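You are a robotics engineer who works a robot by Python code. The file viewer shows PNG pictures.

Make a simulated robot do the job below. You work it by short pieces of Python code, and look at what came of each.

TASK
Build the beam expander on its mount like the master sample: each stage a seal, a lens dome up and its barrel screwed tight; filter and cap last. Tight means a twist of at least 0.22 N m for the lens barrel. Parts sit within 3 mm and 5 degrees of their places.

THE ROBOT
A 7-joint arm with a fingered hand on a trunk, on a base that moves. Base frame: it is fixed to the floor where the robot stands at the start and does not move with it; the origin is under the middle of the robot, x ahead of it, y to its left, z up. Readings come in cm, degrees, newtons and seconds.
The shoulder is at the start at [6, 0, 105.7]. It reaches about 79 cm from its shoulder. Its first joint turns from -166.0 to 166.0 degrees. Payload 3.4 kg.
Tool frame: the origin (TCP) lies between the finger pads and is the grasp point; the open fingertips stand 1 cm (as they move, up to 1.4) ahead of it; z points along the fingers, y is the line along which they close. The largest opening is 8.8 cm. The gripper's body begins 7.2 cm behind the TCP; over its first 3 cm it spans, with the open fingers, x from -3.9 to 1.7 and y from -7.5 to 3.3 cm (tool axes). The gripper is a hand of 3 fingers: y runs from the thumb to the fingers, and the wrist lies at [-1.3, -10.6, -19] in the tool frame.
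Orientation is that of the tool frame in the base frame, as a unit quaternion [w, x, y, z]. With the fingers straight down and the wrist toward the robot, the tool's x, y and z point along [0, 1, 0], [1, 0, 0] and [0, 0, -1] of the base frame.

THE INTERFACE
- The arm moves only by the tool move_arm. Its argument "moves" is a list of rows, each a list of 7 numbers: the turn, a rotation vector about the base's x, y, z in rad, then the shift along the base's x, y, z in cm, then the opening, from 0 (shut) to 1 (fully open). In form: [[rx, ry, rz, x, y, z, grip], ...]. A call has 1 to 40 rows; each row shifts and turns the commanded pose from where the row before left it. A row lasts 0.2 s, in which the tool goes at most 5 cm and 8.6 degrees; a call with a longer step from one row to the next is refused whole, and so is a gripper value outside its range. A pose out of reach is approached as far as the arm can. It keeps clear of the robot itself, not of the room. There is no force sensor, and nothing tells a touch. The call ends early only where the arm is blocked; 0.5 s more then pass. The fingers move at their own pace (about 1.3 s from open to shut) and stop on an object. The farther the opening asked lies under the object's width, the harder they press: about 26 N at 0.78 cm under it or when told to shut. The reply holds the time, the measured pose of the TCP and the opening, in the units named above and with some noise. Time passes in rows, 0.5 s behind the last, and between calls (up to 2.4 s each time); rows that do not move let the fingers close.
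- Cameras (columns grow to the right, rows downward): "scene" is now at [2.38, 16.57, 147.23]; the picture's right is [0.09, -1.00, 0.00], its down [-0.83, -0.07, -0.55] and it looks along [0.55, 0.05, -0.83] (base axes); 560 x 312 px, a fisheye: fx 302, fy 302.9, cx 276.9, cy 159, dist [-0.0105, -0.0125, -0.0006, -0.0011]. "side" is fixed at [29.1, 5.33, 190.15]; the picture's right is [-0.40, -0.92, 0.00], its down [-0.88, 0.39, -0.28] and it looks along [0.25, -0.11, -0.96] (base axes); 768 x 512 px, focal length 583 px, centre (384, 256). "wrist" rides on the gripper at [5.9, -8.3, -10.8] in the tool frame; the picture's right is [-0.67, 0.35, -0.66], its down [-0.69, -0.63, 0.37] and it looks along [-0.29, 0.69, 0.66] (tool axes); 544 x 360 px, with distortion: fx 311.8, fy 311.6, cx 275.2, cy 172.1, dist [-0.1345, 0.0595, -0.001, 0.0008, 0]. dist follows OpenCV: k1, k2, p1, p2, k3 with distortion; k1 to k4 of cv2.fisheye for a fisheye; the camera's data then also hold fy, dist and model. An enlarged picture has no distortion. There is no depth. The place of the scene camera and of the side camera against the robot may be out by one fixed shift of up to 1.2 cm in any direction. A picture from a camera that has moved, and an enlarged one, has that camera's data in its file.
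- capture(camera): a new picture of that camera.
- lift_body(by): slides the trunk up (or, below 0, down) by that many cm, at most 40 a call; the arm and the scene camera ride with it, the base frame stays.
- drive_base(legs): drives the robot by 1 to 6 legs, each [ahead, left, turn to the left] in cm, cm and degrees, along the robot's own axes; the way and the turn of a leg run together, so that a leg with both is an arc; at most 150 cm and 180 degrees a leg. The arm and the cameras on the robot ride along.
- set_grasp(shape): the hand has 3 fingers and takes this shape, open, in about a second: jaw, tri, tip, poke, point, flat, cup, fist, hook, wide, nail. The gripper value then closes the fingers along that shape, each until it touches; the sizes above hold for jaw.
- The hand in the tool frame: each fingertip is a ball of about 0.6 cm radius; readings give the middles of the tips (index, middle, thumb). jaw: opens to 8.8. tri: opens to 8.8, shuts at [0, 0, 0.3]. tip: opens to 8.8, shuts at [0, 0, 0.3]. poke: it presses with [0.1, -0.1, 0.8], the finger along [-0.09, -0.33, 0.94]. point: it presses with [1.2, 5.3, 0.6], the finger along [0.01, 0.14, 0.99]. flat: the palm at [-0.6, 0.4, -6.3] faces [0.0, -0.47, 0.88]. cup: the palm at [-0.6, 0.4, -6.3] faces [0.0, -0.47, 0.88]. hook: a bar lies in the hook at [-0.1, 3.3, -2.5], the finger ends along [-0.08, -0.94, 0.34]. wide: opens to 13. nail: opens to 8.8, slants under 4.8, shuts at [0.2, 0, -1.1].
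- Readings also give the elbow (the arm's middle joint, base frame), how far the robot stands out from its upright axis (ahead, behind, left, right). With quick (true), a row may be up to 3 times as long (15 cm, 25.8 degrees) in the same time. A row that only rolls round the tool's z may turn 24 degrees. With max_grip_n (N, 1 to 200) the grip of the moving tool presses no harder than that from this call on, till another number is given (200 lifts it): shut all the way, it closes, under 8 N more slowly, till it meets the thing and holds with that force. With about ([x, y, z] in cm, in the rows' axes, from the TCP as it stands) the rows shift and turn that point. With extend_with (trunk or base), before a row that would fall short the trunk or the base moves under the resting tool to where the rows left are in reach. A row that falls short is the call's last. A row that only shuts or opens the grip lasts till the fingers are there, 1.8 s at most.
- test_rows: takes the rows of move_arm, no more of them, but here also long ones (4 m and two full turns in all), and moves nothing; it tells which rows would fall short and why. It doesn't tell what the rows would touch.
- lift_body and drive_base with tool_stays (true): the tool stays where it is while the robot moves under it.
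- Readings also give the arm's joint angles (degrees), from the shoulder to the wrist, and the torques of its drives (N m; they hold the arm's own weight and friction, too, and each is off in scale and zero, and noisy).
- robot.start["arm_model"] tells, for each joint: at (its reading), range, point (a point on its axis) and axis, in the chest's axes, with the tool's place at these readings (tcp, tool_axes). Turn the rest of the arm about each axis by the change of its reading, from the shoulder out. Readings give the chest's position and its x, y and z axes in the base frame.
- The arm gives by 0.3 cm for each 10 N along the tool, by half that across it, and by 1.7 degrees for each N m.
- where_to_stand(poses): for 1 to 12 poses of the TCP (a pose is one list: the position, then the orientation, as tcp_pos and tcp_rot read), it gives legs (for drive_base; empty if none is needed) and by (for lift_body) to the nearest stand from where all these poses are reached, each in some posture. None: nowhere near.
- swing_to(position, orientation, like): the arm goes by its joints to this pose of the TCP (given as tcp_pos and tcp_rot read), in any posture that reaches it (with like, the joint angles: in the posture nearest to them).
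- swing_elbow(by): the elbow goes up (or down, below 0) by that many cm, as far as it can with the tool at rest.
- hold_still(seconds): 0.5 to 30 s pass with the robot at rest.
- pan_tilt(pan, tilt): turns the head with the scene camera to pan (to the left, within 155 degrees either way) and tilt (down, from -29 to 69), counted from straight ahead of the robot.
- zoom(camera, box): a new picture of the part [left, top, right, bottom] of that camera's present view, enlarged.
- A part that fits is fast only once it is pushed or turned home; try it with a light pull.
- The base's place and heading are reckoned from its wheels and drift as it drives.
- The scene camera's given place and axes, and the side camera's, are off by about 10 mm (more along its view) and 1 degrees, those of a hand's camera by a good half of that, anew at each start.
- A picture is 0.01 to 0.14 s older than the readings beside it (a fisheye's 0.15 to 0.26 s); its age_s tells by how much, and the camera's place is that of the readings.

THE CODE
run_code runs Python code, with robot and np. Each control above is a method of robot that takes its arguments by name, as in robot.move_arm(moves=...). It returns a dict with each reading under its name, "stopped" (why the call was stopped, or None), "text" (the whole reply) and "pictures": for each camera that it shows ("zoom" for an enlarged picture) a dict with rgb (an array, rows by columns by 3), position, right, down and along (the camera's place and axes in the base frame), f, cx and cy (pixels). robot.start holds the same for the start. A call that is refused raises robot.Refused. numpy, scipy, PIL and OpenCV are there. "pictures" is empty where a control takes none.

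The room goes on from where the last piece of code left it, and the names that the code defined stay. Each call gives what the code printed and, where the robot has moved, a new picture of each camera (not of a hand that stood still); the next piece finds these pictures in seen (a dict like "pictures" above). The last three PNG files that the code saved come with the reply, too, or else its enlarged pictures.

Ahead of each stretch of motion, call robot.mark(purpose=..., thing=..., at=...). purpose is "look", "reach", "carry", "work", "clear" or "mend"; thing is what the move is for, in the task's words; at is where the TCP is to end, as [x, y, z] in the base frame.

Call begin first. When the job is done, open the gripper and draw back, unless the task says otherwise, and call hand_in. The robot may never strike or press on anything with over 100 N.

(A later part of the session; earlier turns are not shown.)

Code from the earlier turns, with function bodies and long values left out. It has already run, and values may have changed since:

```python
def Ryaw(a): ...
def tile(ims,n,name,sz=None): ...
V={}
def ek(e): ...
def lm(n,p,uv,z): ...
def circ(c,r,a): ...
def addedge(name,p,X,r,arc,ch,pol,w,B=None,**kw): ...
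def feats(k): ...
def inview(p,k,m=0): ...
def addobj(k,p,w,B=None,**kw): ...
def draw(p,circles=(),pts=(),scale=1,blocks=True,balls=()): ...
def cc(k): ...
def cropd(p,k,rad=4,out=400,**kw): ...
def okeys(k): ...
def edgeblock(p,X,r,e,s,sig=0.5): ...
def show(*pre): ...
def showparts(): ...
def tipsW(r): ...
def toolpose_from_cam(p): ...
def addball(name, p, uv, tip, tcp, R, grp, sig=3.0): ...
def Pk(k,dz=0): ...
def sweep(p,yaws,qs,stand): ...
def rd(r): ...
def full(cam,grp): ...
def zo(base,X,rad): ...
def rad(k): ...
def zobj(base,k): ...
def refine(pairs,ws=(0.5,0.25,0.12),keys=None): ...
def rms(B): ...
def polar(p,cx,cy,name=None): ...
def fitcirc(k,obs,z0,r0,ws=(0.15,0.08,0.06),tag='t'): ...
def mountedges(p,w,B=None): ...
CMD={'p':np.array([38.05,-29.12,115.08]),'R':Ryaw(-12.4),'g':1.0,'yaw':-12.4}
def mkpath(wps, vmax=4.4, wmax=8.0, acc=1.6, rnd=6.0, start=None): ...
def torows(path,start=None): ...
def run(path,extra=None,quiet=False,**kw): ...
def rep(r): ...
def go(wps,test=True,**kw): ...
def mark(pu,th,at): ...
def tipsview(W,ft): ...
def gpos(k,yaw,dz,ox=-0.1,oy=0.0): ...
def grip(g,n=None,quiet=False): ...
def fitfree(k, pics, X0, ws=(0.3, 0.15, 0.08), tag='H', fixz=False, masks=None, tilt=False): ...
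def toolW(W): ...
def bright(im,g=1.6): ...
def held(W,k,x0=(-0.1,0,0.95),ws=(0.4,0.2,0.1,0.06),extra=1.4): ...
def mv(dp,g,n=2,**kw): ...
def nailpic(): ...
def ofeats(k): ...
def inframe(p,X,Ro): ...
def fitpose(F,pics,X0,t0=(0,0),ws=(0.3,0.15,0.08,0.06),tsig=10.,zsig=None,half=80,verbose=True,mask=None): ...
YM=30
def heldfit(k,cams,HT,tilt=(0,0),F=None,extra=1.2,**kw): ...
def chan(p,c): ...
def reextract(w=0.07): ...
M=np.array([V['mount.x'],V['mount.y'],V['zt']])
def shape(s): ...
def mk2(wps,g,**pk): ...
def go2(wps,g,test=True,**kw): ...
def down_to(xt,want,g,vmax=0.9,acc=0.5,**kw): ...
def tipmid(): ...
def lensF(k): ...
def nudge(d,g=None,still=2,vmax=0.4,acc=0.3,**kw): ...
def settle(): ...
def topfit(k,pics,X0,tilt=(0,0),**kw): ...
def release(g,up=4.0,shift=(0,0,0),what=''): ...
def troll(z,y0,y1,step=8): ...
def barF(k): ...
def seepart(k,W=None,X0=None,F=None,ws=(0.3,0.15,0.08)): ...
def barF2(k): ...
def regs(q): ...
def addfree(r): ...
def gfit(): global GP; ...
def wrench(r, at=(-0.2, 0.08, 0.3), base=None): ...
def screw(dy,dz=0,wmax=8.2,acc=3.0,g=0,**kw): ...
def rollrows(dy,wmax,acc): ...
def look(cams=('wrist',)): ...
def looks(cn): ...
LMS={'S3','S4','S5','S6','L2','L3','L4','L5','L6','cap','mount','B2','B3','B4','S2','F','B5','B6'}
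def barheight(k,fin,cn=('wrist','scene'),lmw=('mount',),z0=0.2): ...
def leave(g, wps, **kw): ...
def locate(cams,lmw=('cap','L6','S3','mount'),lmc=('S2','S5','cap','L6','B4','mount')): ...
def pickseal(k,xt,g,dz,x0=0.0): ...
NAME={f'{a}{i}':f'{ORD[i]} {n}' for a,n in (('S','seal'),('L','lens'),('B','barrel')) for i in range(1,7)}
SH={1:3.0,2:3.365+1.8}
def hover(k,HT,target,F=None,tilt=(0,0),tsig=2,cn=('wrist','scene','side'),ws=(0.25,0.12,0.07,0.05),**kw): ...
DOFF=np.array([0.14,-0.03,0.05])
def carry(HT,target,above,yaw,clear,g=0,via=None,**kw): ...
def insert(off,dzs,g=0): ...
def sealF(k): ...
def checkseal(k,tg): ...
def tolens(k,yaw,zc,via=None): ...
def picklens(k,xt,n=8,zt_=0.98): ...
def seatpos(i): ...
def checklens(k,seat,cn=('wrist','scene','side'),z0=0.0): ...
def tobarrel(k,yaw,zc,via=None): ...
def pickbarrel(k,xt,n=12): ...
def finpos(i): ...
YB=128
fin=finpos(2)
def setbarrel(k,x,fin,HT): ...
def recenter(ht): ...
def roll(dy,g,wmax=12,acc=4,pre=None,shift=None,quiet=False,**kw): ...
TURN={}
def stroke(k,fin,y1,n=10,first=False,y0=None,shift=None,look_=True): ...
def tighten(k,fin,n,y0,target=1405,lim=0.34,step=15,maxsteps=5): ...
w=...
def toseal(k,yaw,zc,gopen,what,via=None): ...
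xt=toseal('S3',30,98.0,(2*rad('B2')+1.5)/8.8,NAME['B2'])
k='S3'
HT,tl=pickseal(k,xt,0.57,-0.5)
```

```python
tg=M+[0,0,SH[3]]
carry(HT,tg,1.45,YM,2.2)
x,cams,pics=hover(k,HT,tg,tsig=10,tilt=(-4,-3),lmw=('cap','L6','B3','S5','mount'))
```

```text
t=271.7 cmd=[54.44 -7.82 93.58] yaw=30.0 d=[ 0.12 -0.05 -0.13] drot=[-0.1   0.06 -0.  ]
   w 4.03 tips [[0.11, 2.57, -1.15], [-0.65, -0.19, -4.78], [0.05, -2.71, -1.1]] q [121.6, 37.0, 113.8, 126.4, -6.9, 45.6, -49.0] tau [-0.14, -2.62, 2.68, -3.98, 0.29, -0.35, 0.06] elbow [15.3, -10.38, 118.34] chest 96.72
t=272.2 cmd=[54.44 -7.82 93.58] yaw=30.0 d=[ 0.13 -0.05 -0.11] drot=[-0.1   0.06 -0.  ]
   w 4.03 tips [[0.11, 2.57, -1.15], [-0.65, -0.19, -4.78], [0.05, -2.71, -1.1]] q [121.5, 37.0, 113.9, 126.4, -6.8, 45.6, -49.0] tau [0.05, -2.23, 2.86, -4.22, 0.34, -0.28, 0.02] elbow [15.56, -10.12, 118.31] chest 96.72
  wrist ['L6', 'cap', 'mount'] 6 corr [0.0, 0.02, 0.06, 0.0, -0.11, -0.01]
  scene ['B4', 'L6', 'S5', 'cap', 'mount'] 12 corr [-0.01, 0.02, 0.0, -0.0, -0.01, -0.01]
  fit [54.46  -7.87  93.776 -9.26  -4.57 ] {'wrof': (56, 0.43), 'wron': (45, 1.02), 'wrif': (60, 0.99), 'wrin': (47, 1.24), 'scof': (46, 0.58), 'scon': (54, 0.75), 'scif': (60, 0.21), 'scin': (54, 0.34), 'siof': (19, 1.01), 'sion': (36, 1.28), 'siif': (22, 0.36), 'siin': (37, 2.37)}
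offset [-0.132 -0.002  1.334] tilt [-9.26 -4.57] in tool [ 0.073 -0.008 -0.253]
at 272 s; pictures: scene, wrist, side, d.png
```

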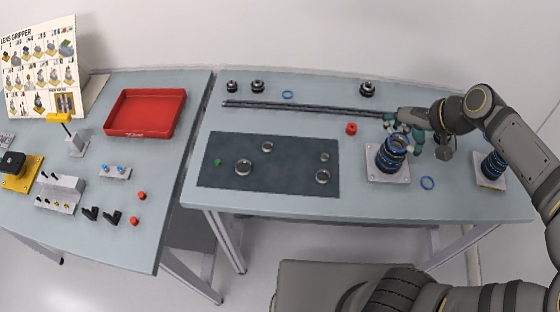

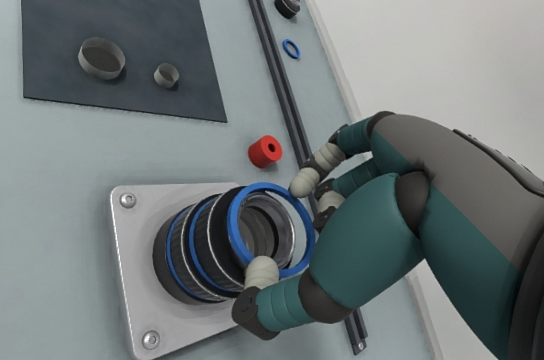

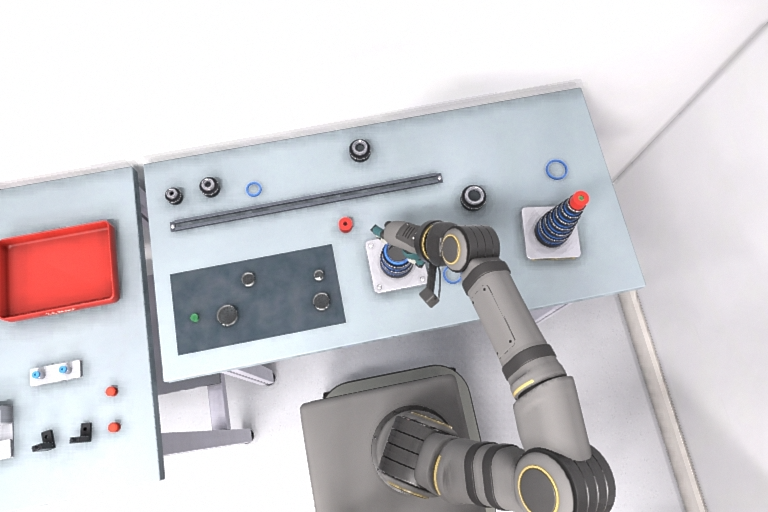

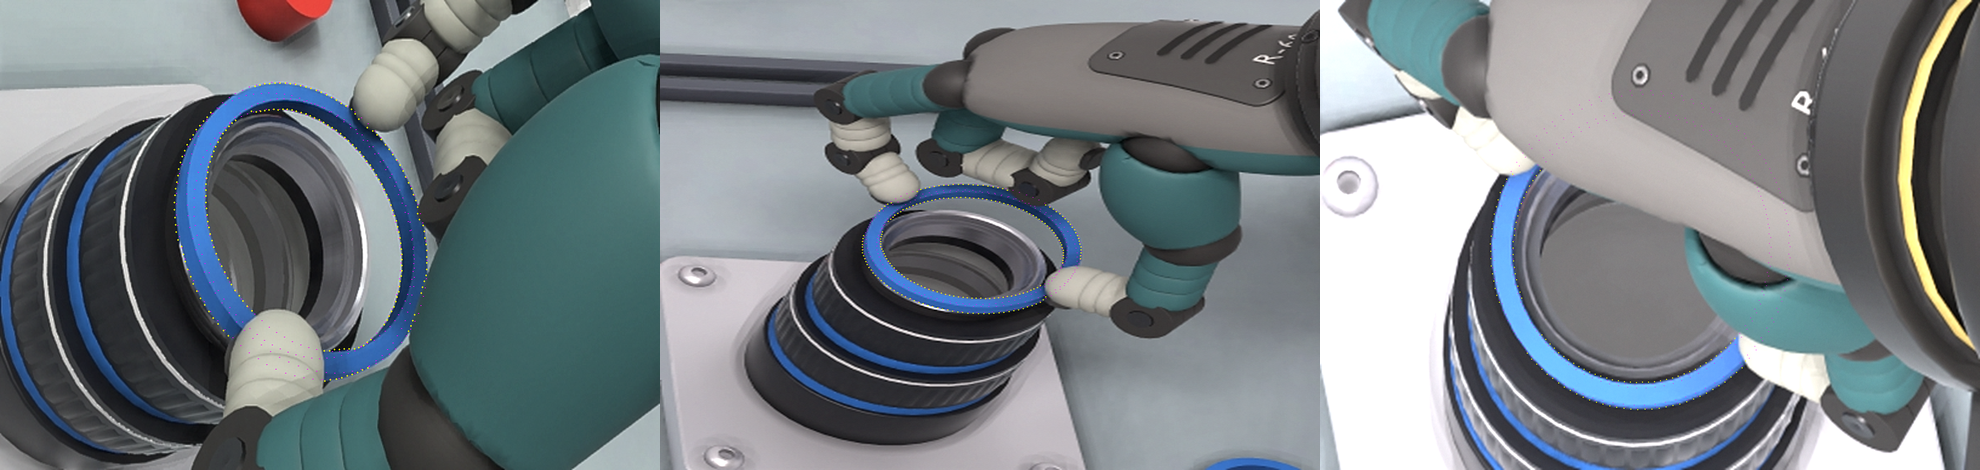

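```python
off=x[:3]-tg-Ryaw(YM)@[0.04,0,0]; off[:2]*=1.15; d=off[2]-0.35
r=insert(off,[-.02*d,-.12*d,-.35*d,-.62*d,-.86*d,-d]); wrench(r)
x,cams,pics=hover(k,np.array([0.05,0,-0.25]),tg,tsig=10,F=sealF(k),tilt=(-3,-2),lmw=('cap','L6','B3','S5','mount'))
```

```text
t=273.6 cmd=[54.57 -7.78 92.59] yaw=30.0 d=[-0.02 -0.09 -0.08] drot=[-0.1   0.06 -0.  ]
   w 4.03 tips [[0.11, 2.57, -1.15], [-0.65, -0.19, -4.78], [0.05, -2.71, -1.1]] q [120.4, 36.9, 112.1, 127.3, -7.1, 44.0, -49.5] tau [0.29, -2.11, 2.56, -3.7, 0.17, -0.19, 0.0] elbow [15.69, -10.52, 118.31] chest 96.72
   force [-0.2 -0.3  1.5] moment [-0.01  0.   -0.03] sd 0.04
  wrist ['L6', 'cap', 'mount'] 6 corr [0.06, 0.13, 0.03, 0.09, -0.11, -0.02]
  scene ['B4', 'L6', 'S5', 'cap', 'mount'] 12 corr [-0.02, 0.02, -0.0, -0.01, -0.0, -0.01]
  fit [54.582 -7.868 92.813 -7.052 -2.521] {'wron': (44, 1.74), 'wrin': (47, 1.45), 'wrof': (21, 0.99), 'scon': (54, 0.74), 'scin': (40, 1.49), 'scof': (15, 1.62), 'sion': (39, 1.78), 'siin': (40, 2.08), 'siof': (11, 1.03)}
offset [-0.009 -0.001  0.371] tilt [-7.05 -2.52] in tool [ 0.085  0.033 -0.206]
at 274 s; pictures: scene, wrist, side, d.png
```

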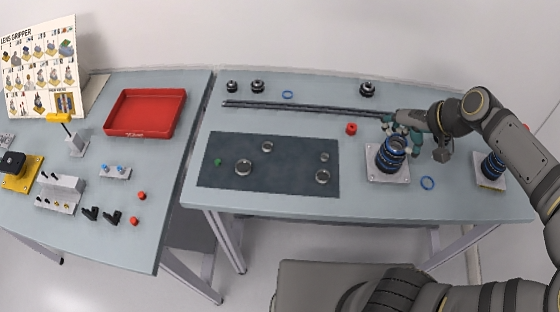

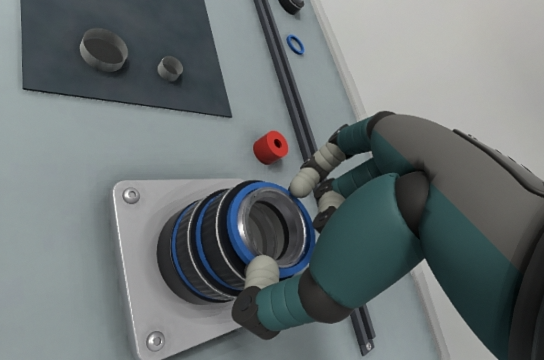

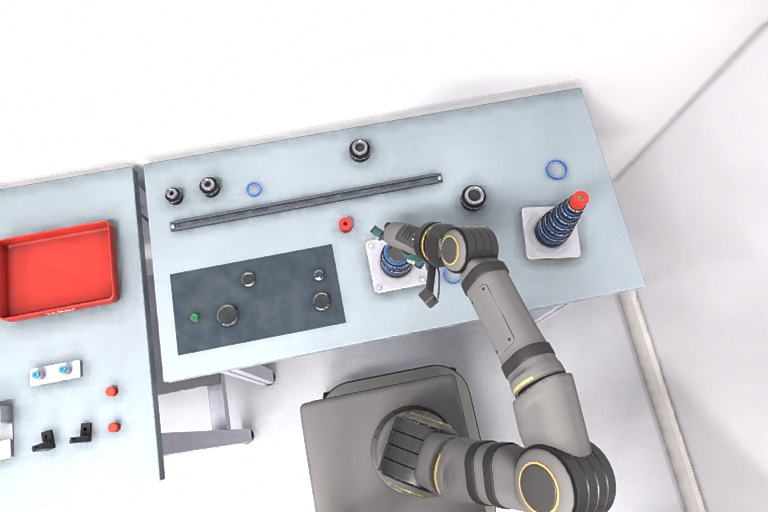

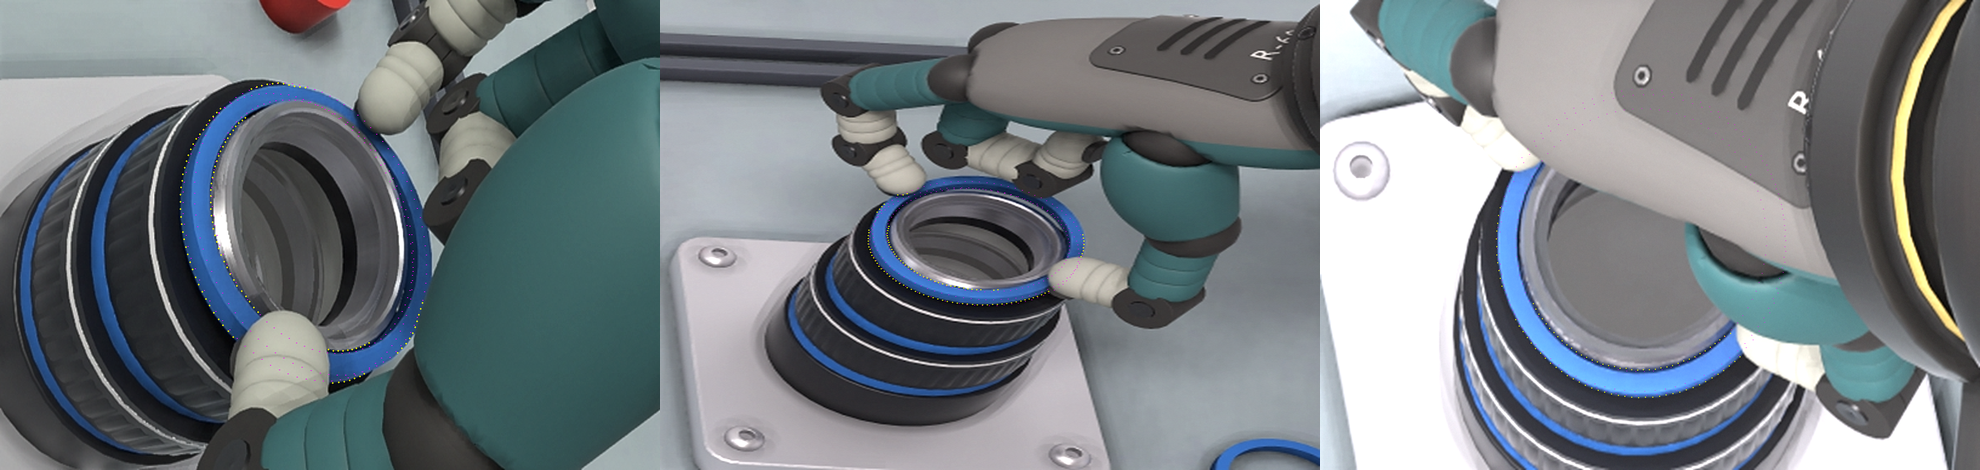

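```python
release(0.57,4.0,np.array([0,0,-0.15]),NAME[k])
x=checkseal(k,tg)
```

```text
t=276.4 cmd=[54.57 -7.78 96.44] yaw=30.0 d=[ 0.05 -0.1  -0.01] drot=[-0.1   0.06 -0.  ]
   w 4.99 tips [[-0.04, 3.09, -0.96], [-0.67, -0.29, -4.05], [-0.1, -3.05, -0.96]] q [122.7, 37.3, 117.6, 122.5, -6.9, 50.5, -46.5] tau [-0.18, -2.52, 2.48, -4.55, 0.37, -0.42, 0.06] elbow [15.18, -9.61, 118.38] chest 96.72
  wrist ['L6', 'cap', 'mount'] 6 corr [-0.02, -0.06, -0.0, -0.04, 0.0, -0.14]
  scene ['B4', 'L6', 'S5', 'cap', 'mount'] 12 corr [-0.01, 0.02, 0.0, -0.01, -0.0, -0.01]
  fit [54.595 -7.846 92.371  1.032  2.386] {'wron': (60, 0.94), 'wrin': (60, 0.95), 'scon': (60, 1.06), 'scin': (60, 0.36), 'sion': (60, 0.54), 'siin': (60, 0.84)}
offset [ 0.004  0.022 -0.071] tilt [1.  2.4]
at 276 s; pictures: scene, wrist, side, d.png
```

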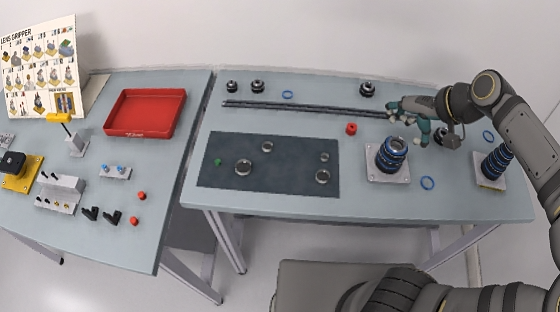

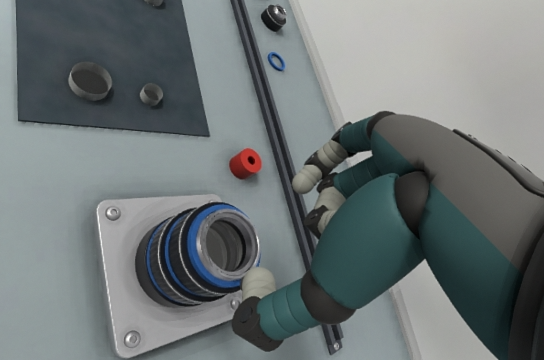

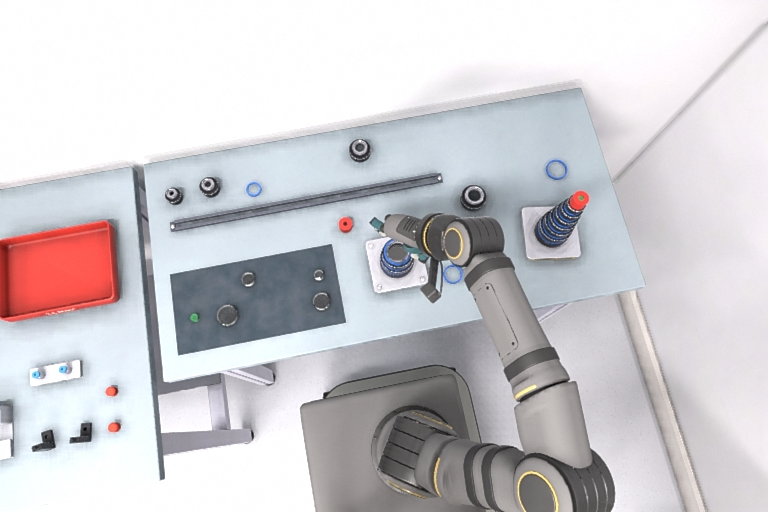

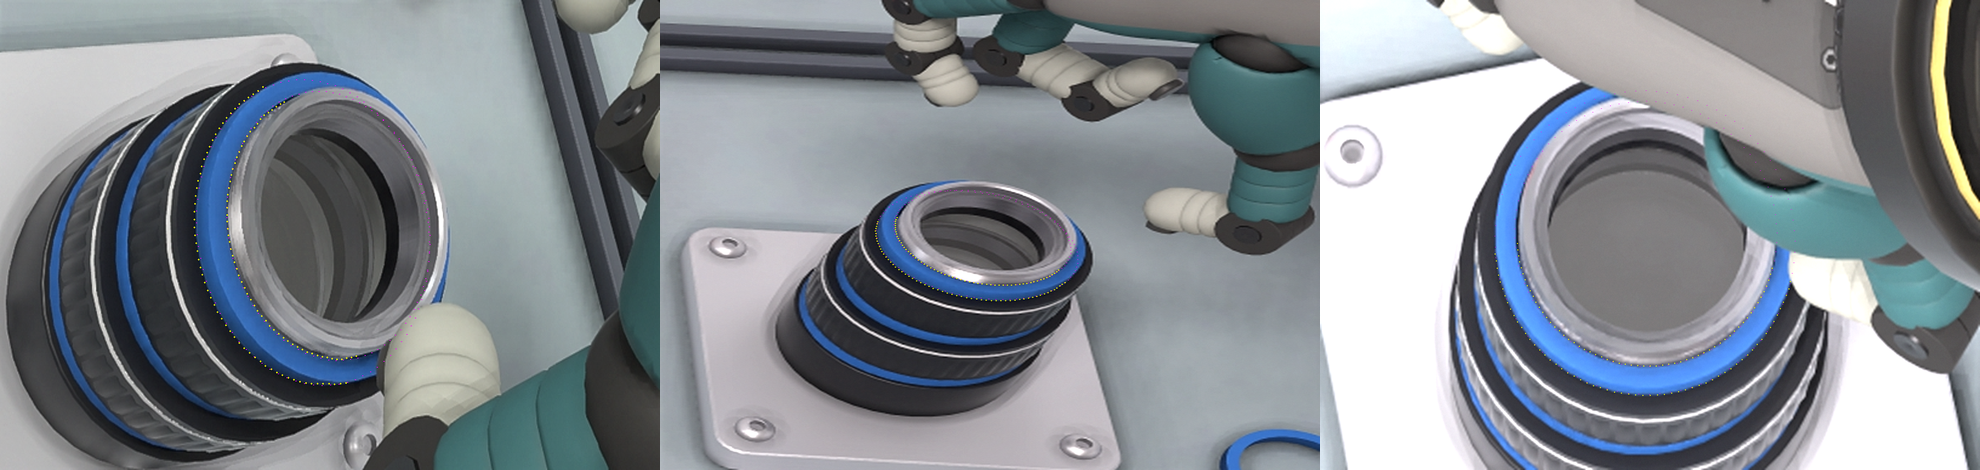

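```python
k='L3'
xt=tolens(k,30,94.0,via=[((55.3,0.0,96.6),30)])
```

```text
t=281.2 cmd=[57.39 23.85 88.55] yaw=30.0 d=[ 0.06 -0.16 -0.26] drot=[-0.16 -0.04 -0.  ]
   w 4.73 tips [[0.53, 2.98, 0.37], [-0.92, 2.96, 0.31], [0.0, -2.94, 0.24]] q [80.8, 4.3, 124.6, 128.4, -12.3, 17.5, 10.7] tau [0.59, 3.04, 0.35, -4.47, -0.01, -0.41, 0.04] elbow [26.36, 2.19, 122.8] chest 96.7
  fit [57.563 23.637 85.272  0.     0.   ] {'wrof': (60, 0.06), 'wron': (50, 0.09), 'wrin': (46, 0.09)}
L3 seen-model [-0.04 -0.05 -0.09] in tool [-0.096  0.165  3.042]
at 281 s; pictures: scene, wrist, side, d.png
```

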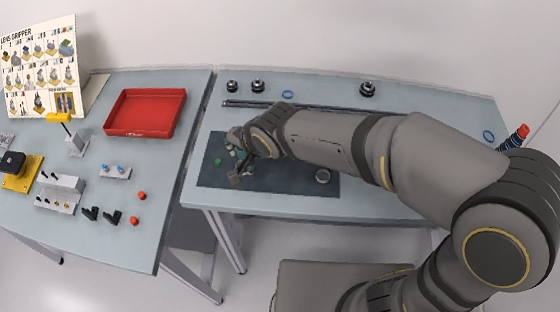

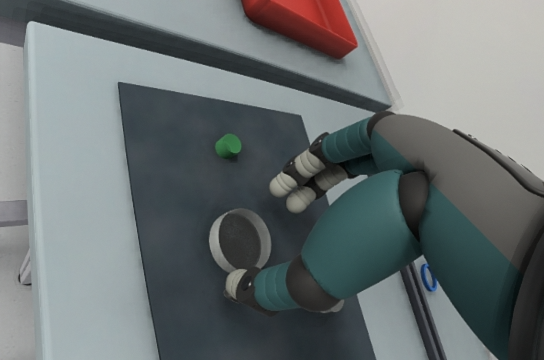

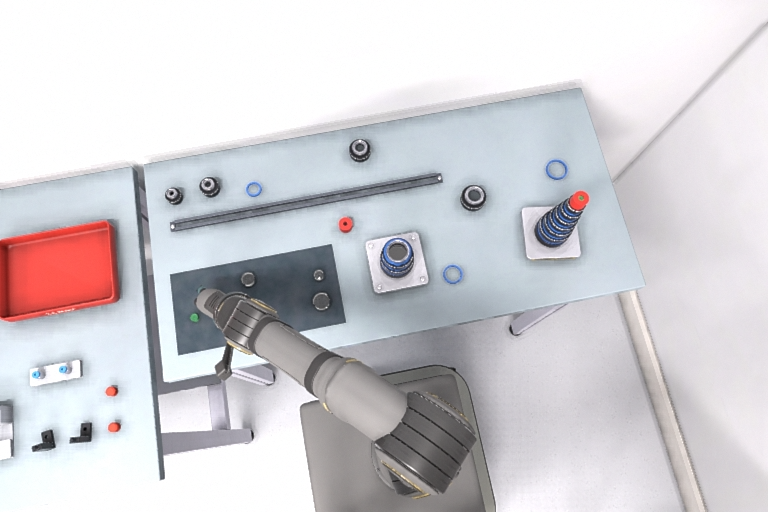

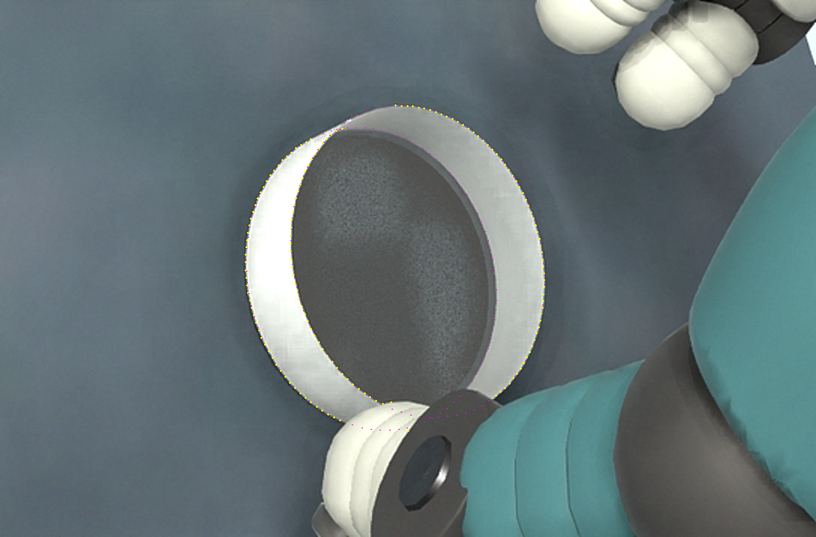

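```python
HT=picklens(k,xt,zt_=1.02)
seat=seatpos(3); mark('carry',NAME[k],seat-[0,0,-1.0])
carry(HT,seat,0.6,YM,2.0)
x,cams,pics=hover(k,np.array([HT[0],tipmid(),HT[2]+0.04]),seat,F=lensF(k),tsig=5,lmw=('cap','L6','B3','S5','mount'))
```

```text
t=282.6 cmd=[57.49 24.   86.52] yaw=30.0 d=[ 0.17 -0.22 -0.11] drot=[-0.2   0.11 -0.  ]
   w 4.73 tips [[0.53, 2.98, 0.37], [-0.92, 2.96, 0.31], [0.0, -2.94, 0.24]] q [78.2, -1.1, 120.6, 129.2, 3.8, 13.4, -3.2] tau [0.58, 2.53, -0.34, -4.49, 0.12, -0.56, 0.02] elbow [26.65, 4.48, 122.72] chest 96.7
t=284.0 cmd=[57.49 24.   86.52] yaw=30.0 d=[ 0.17 -0.22 -0.11] drot=[-0.2   0.11 -0.  ]
   w 2.98 tips [[0.51, 2.03, 0.33], [-0.89, 2.06, 0.3], [-0.03, -2.23, 0.27]] q [78.2, -1.1, 120.6, 129.2, 3.8, 13.4, -3.2] tau [-0.05, 3.07, -0.45, -4.56, 0.02, -0.47, 0.06] elbow [26.65, 4.48, 122.72] chest 96.7
  fit [ 5.7756e+01  2.3668e+01  8.5371e+01 -4.0000e-03  6.0000e-03] {'wrof': (24, 0.3), 'wron': (39, 0.16), 'wrin': (33, 0.25)}
L3 seen-model [ 0.04 -0.01 -0.08] in tool [-0.203 -0.025  1.095]
t=287.7 cmd=[54.37 -7.65 94.76] yaw=30.0 d=[ 0.03 -0.12 -0.1 ] drot=[-0.1   0.06 -0.  ]
   w 2.94 tips [[0.56, 1.92, 0.32], [-0.92, 1.93, 0.33], [0.03, -2.21, 0.21]] q [106.2, 63.4, 115.9, 125.0, -42.3, 58.3, -19.2] tau [0.02, -5.37, 4.54, -2.98, 0.19, -0.47, 0.04] elbow [15.43, -18.98, 109.9] chest 96.78
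t=288.2 cmd=[54.37 -7.65 94.76] yaw=30.0 d=[ 0.04 -0.11 -0.1 ] drot=[-0.1   0.06 -0.  ]
   w 2.94 tips [[0.56, 1.92, 0.32], [-0.92, 1.93, 0.33], [0.03, -2.21, 0.21]] q [106.2, 63.3, 115.9, 125.0, -42.3, 58.3, -19.2] tau [0.12, -5.07, 4.63, -2.97, 0.15, -0.47, 0.04] elbow [15.43, -18.98, 109.9] chest 96.78
  wrist ['L6', 'cap', 'mount'] 6 corr [-0.07, -0.06, 0.07, -0.0, -0.01, -0.09]
  scene ['B4', 'L6', 'S5', 'cap', 'mount'] 12 corr [-0.02, 0.01, -0.0, -0.0, -0.01, -0.01]
  fit [ 5.4479e+01 -8.0030e+00  9.3645e+01  1.0000e-03  6.2600e-01] {'wron': (37, 0.14), 'wrin': (33, 0.12), 'scon': (53, 0.08), 'scin': (42, 0.11), 'sion': (45, 0.14), 'siin': (43, 0.19)}
offset [-0.112 -0.135  0.528] tilt [0.   0.63] in tool [-0.168 -0.096  1.085]
at 288 s; pictures: scene, wrist, side, d.png
```

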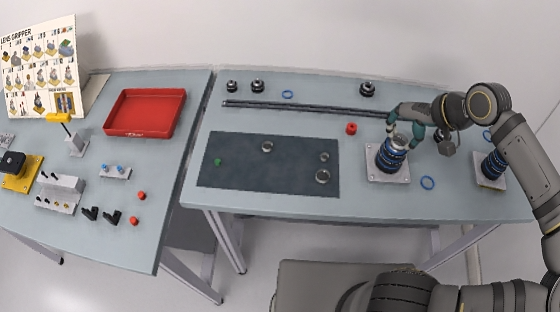

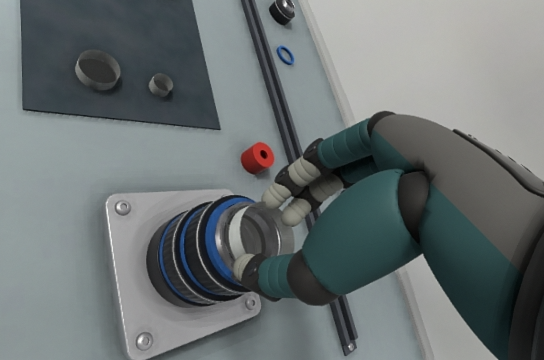

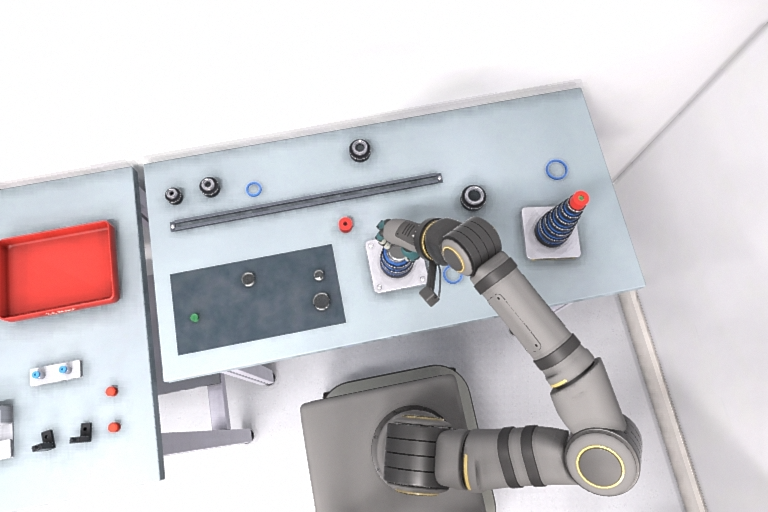

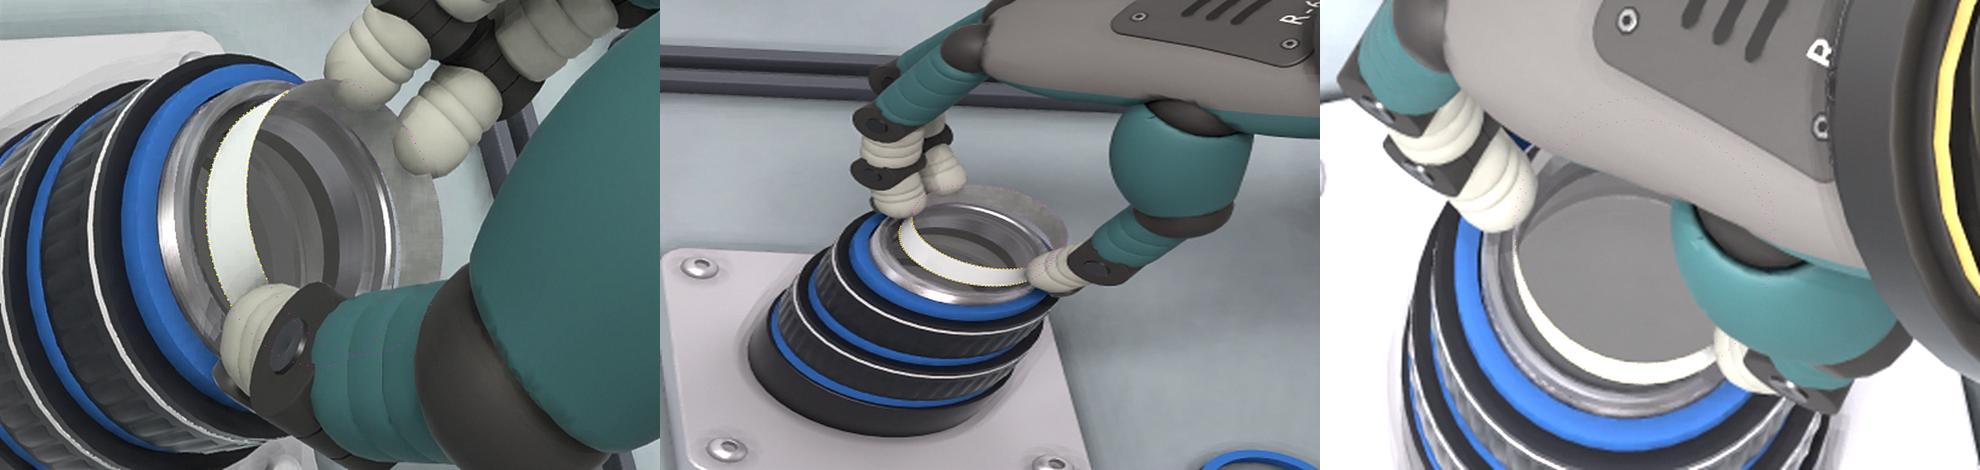

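```python
def over(off,e=0.03):
    o=np.array(off,float); n=np.linalg.norm(o[:2]); o[:2]*=1+min(e,0.5*n)/max(n,1e-6); return o
off=over(x[:3]-seat); d=off[2]+0.03
r=insert(off,[-.03*d,-.2*d,-.5*d,-.82*d,-d]); wrench(r); settle()
x1=checklens(k,seat)
```

```text
t=289.6 cmd=[54.5  -7.49 94.2 ] yaw=30.0 d=[ 0.08 -0.08 -0.01] drot=[-0.1   0.06 -0.  ]
   w 2.63 tips [[0.51, 1.53, 0.32], [-0.93, 1.72, 0.33], [0.09, -2.04, 0.2]] q [105.9, 63.2, 115.1, 125.7, -42.8, 57.2, -18.9] tau [0.0, -4.95, 4.47, -2.73, 0.15, -0.39, 0.04] elbow [15.53, -18.88, 109.99] chest 96.79
   force [0.1 0.1 0.6] moment [ 0.03 -0.01 -0.01] sd 0.04
t=290.1 cmd=[54.5  -7.49 94.2 ] yaw=30.0 d=[ 0.08 -0.08 -0.01] drot=[-0.1   0.06 -0.  ]
   w 2.63 tips [[0.51, 1.53, 0.32], [-0.93, 1.72, 0.33], [0.09, -2.04, 0.2]] q [105.9, 63.2, 115.1, 125.7, -42.7, 57.2, -18.9] tau [-0.08, -5.19, 4.13, -2.65, 0.13, -0.49, 0.03] elbow [15.53, -18.88, 109.99] chest 96.79
  wrist ['L6', 'cap', 'mount'] 6 corr [0.01, -0.01, 0.01, -0.03, -0.03, -0.05]
  scene ['B4', 'L6', 'S5', 'cap', 'mount'] 12 corr [-0.01, 0.01, 0.0, -0.0, -0.01, -0.01]
  fit [54.623 -7.868 93.179 -0.494  0.777] {'wrin': (31, 0.09), 'scin': (38, 0.07), 'siin': (39, 0.15)}
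offset [ 0.031 -0.     0.062] tilt [-0.5  0.8]
at 290 s; pictures: scene, wrist, side, d.png
```

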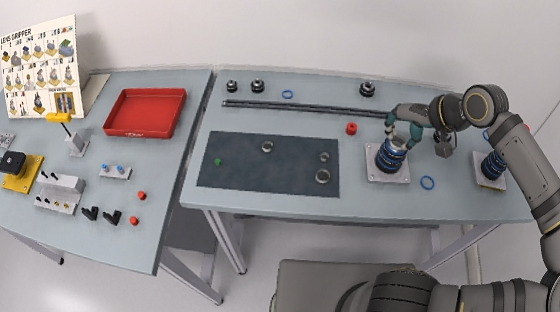

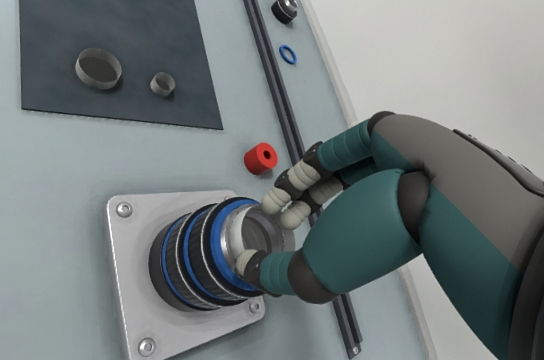

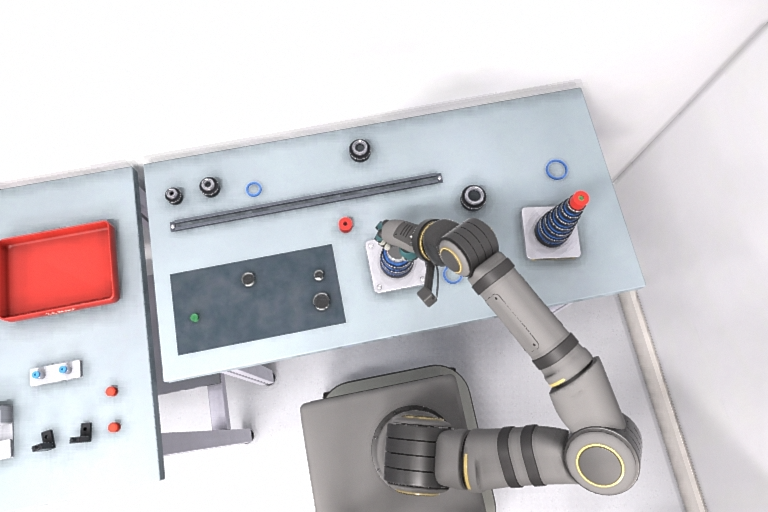

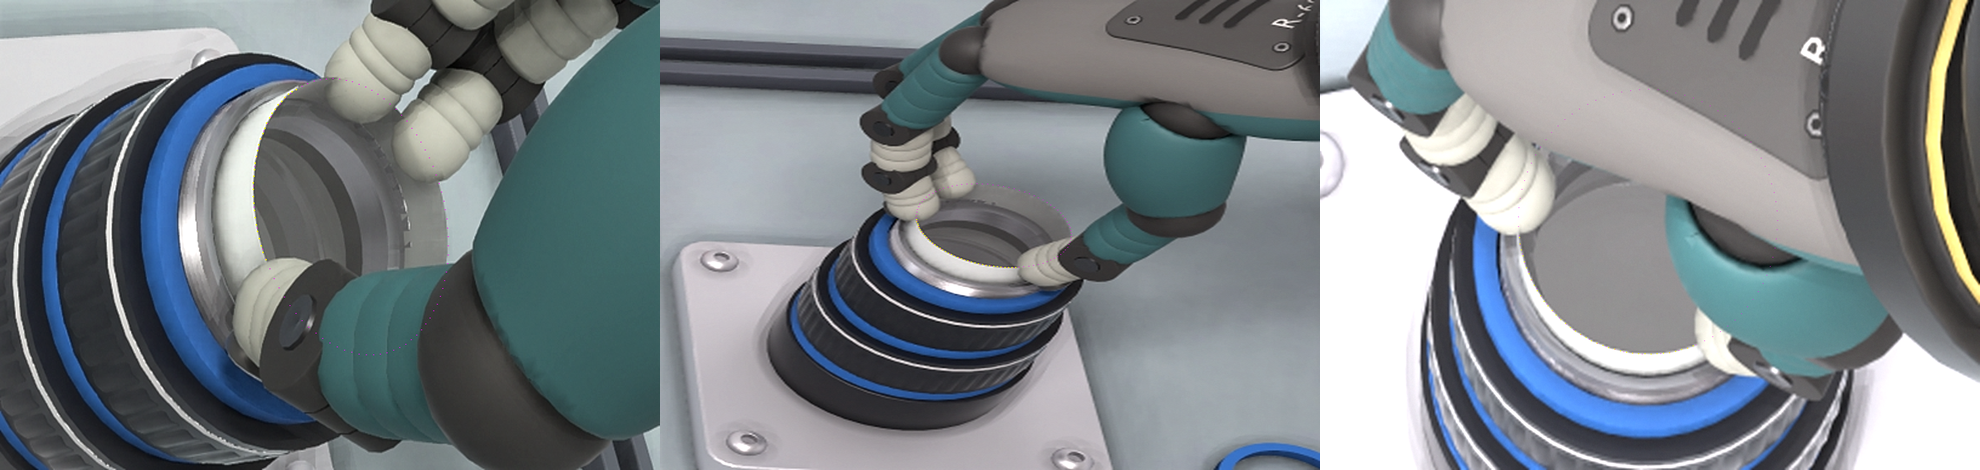

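```python
print(V['L3.h'],V['hm'])
release((2*rad(k)+1.9)/8.8,3.5,(0,0,0),NAME[k])
x1=checklens(k,seat)
```

```text
0.9151014453378225 0.2561036587800472
t=292.9 cmd=[54.5  -7.49 97.7 ] yaw=30.0 d=[0.29 0.03 0.08] drot=[-0.1   0.06 -0.  ]
   w 5.23 tips [[0.51, 3.18, 0.28], [-1.03, 3.27, 0.36], [0.02, -3.33, 0.16]] q [105.1, 61.8, 119.4, 121.0, -39.6, 62.0, -18.5] tau [-0.21, -5.54, 4.63, -3.4, 0.28, -0.39, 0.05] elbow [15.97, -18.57, 110.39] chest 96.78
  wrist ['L6', 'cap', 'mount'] 6 corr [0.03, 0.03, -0.03, -0.01, -0.05, -0.08]
  scene ['B4', 'L6', 'S5', 'cap', 'mount'] 12 corr [-0.02, 0.02, 0.01, -0.0, -0.01, -0.01]
  fit [54.627 -7.876 93.111 -1.048 -0.211] {'wrin': (49, 0.29), 'scin': (57, 0.17), 'siin': (56, 0.22)}
offset [ 0.035 -0.008 -0.006] tilt [-1.  -0.2]
at 293 s; pictures: scene, wrist, side, d.png
```

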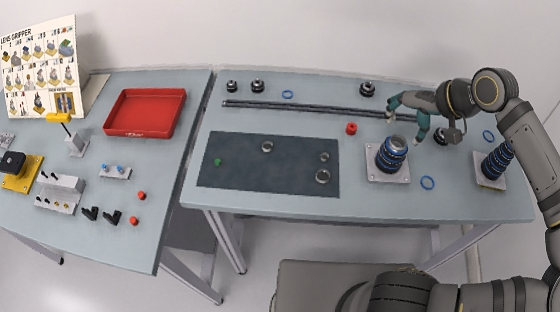

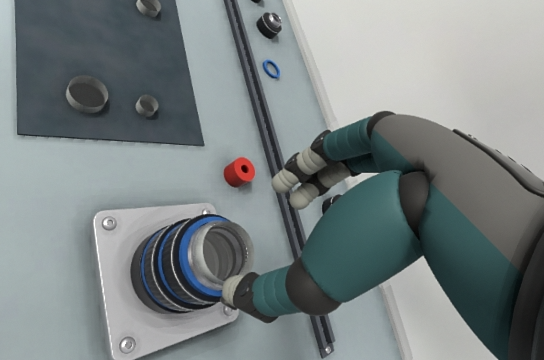

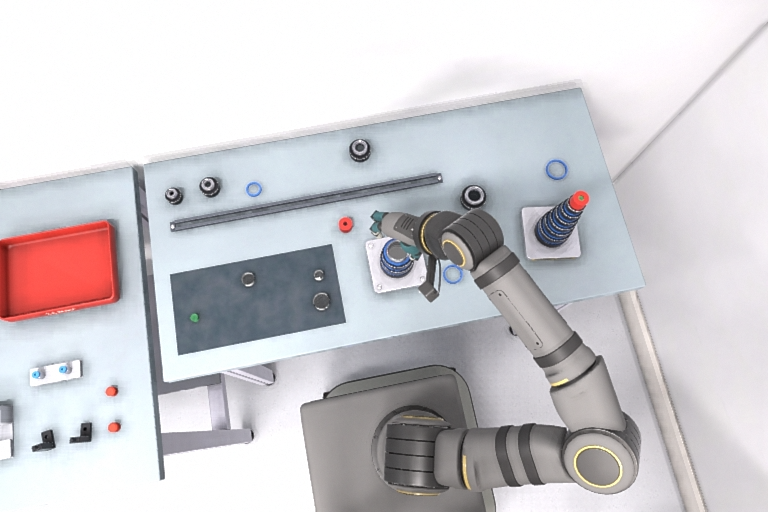

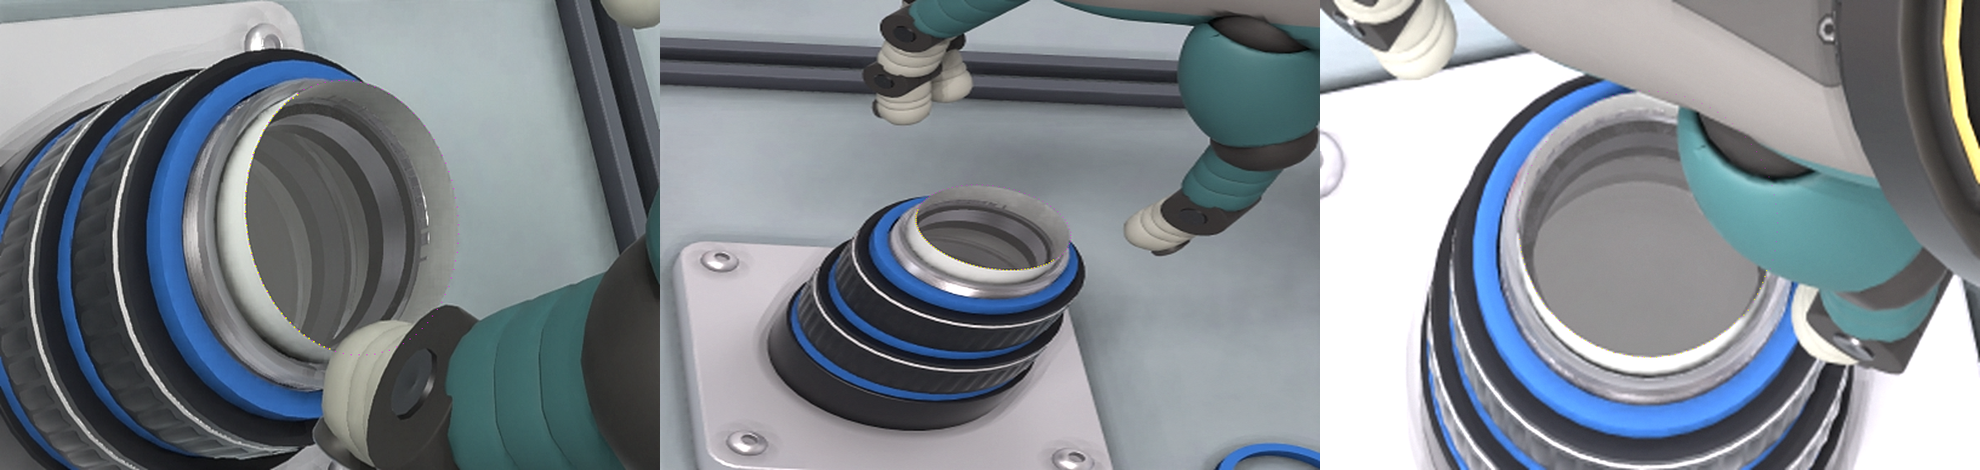

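```python
k='B3'
xt=tobarrel(k,-25,96.5,via=[((55.6,-11.5,97.7),15)])
```

```text
t=295.6 cmd=[ 60.27 -25.99  89.41] yaw=-25.0 d=[ 0.07 -0.28 -0.17] drot=[0.25 0.03 0.25]
   w 5.86 tips [[0.53, 3.64, 0.32], [-1.0, 3.62, 0.34], [-0.01, -3.68, 0.12]] q [96.3, 39.3, 82.2, 109.8, -55.5, 34.6, 21.9] tau [0.27, -5.82, 3.73, -3.56, -0.07, -0.55, 0.03] elbow [21.42, -14.57, 116.43] chest 96.75
  fit [ 6.0345e+01 -2.6199e+01  8.4888e+01  2.0000e-03  2.0000e-03] {'wron': (49, 0.11), 'wrwl': (46, 0.09), 'wrtop': (25, 0.1)}
B3 seen-model [ 0.   -0.02 -0.22] in tool [-0.057 -0.037  4.273]
at 296 s; pictures: scene, wrist, side, d.png
```

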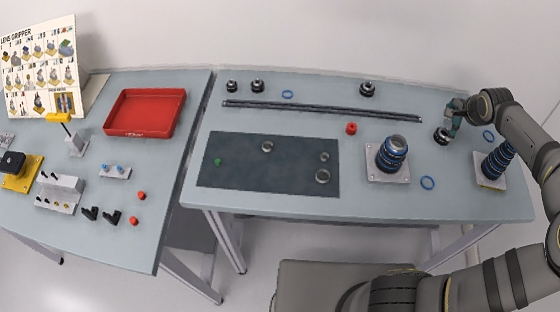

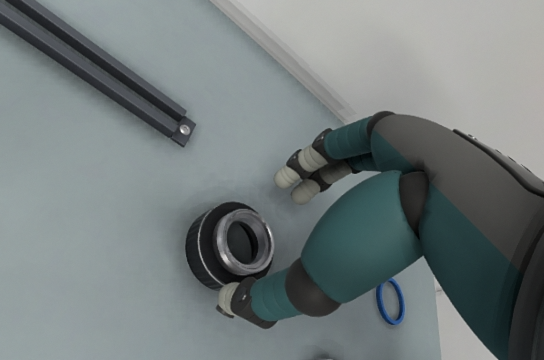

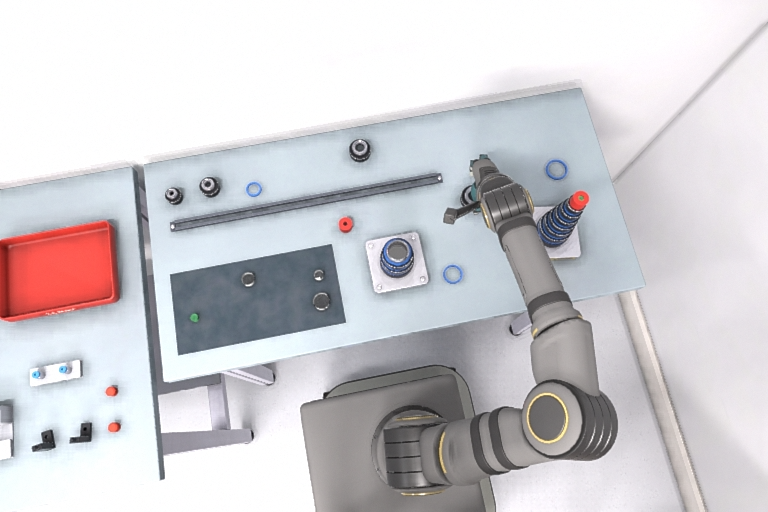

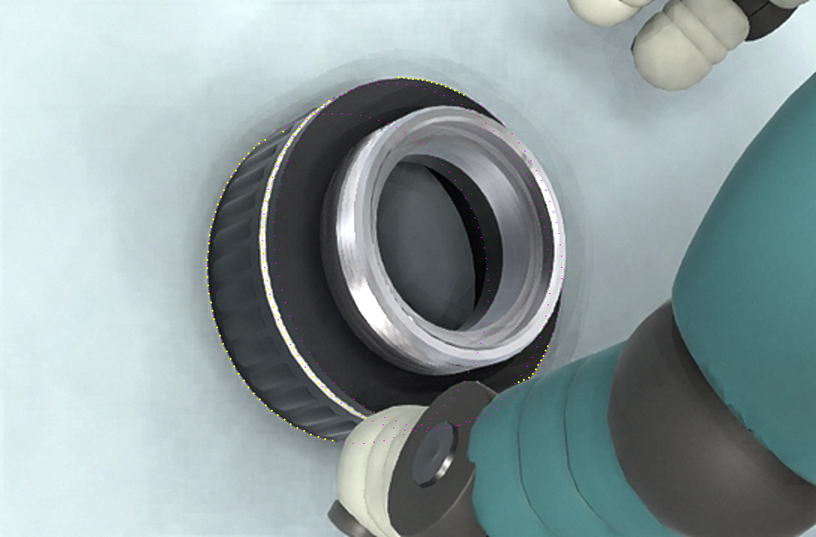

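```python
xt2=xt+0.6*np.array([0.085,-0.12,-0.22])
HT=pickbarrel(k,xt2)
fin=finpos(3); mark('carry',NAME[k],fin+[0,0,1.6])
hov=fin+[0,0,1.7]-Ryaw(YB)@HT-DOFF; z=hov[2]+2.2
# rise first (master sample is near), then turn on the way
r=go2([((CMD['p'][0],CMD['p'][1]+1,z-2),CMD['yaw']),((58.8,-20.5,z),CMD['yaw']+40),((hov[0],hov[1],z),YB),(hov,YB)],0,vmax=4.0,acc=1.3,rnd=3); settle()
x,cams,pics=hover(k,HT,fin,F=barF(k),tsig=3,cn=('wrist','scene'),lmw=('S5','mount'))
```

```text
t=297.1 cmd=[ 60.24 -25.8   86.57] yaw=-25.0 d=[ 0.09  0.02 -0.23] drot=[0.35 0.09 0.25]
   w 5.86 tips [[0.53, 3.64, 0.32], [-1.0, 3.62, 0.34], [-0.01, -3.68, 0.12]] q [93.3, 38.7, 76.7, 112.4, -58.6, 29.5, 25.3] tau [-0.13, -6.25, 3.46, -4.05, -0.09, -0.48, 0.05] elbow [22.27, -14.5, 116.41] chest 96.75
t=298.5 cmd=[ 60.24 -25.8   86.57] yaw=-25.0 d=[ 0.1   0.02 -0.21] drot=[0.25 0.03 0.25]
   w 4.04 tips [[0.49, 2.49, 0.29], [-0.99, 2.62, 0.37], [-0.05, -2.71, 0.23]] q [93.3, 38.7, 76.7, 112.4, -58.6, 29.4, 25.3] tau [0.29, -6.53, 3.64, -3.6, -0.02, -0.49, 0.04] elbow [22.27, -14.5, 116.41] chest 96.75
  fit [ 6.0157e+01 -2.6106e+01  8.5043e+01  9.0000e-03  3.0000e-03] {'wron': (36, 0.13), 'wrwl': (36, 0.19), 'wrtop': (15, 0.16)}
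B3 seen-model [-0.05 -0.2  -0.13] in tool [-3.760e-01  1.000e-03  1.428e+00]
t=304.0 cmd=[54.16 -8.07 95.92] yaw=128.0 d=[ 0.16  0.03 -0.01] drot=[-0.04  0.11  0.07]
   w 3.91 tips [[0.49, 2.49, 0.29], [-0.92, 2.59, 0.3], [0.12, -2.69, 0.31]] q [66.2, 61.1, 96.0, 87.4, -25.8, 110.8, -107.4] tau [0.09, -7.95, 4.82, -1.99, 0.36, 0.11, 0.05] elbow [31.13, -19.17, 109.41] chest 96.75
t=304.5 cmd=[54.16 -8.07 95.92] yaw=128.0 d=[ 0.17  0.03 -0.  ] drot=[-0.04  0.11 -0.08]
   w 3.91 tips [[0.49, 2.49, 0.29], [-0.92, 2.59, 0.3], [0.12, -2.69, 0.31]] q [66.2, 61.1, 96.0, 87.4, -25.8, 110.8, -107.3] tau [0.09, -8.39, 5.06, -2.18, 0.42, 0.16, 0.05] elbow [31.13, -19.17, 109.41] chest 96.75
  wrist ['S5', 'mount'] 5 corr [-0.05, -0.01, -0.08, -0.01, 0.09, 0.1]
  scene ['B4', 'L6', 'S5', 'cap', 'mount'] 12 corr [-0.01, 0.01, 0.01, -0.0, 0.0, -0.01]
  fit [ 5.4668e+01 -7.9230e+00  9.4433e+01  1.9800e-01 -4.9000e-02] {'wron': (22, 0.9), 'wrwl': (35, 0.12), 'wrtop': (17, 0.17), 'scon': (31, 0.33), 'scwl': (34, 0.16), 'sctop': (25, 0.19)}
offset [ 0.077 -0.055  1.591] tilt [ 0.2  -0.05] in tool [-0.354 -0.049  1.41 ]
at 304 s; pictures: scene, wrist, side, d.png
```

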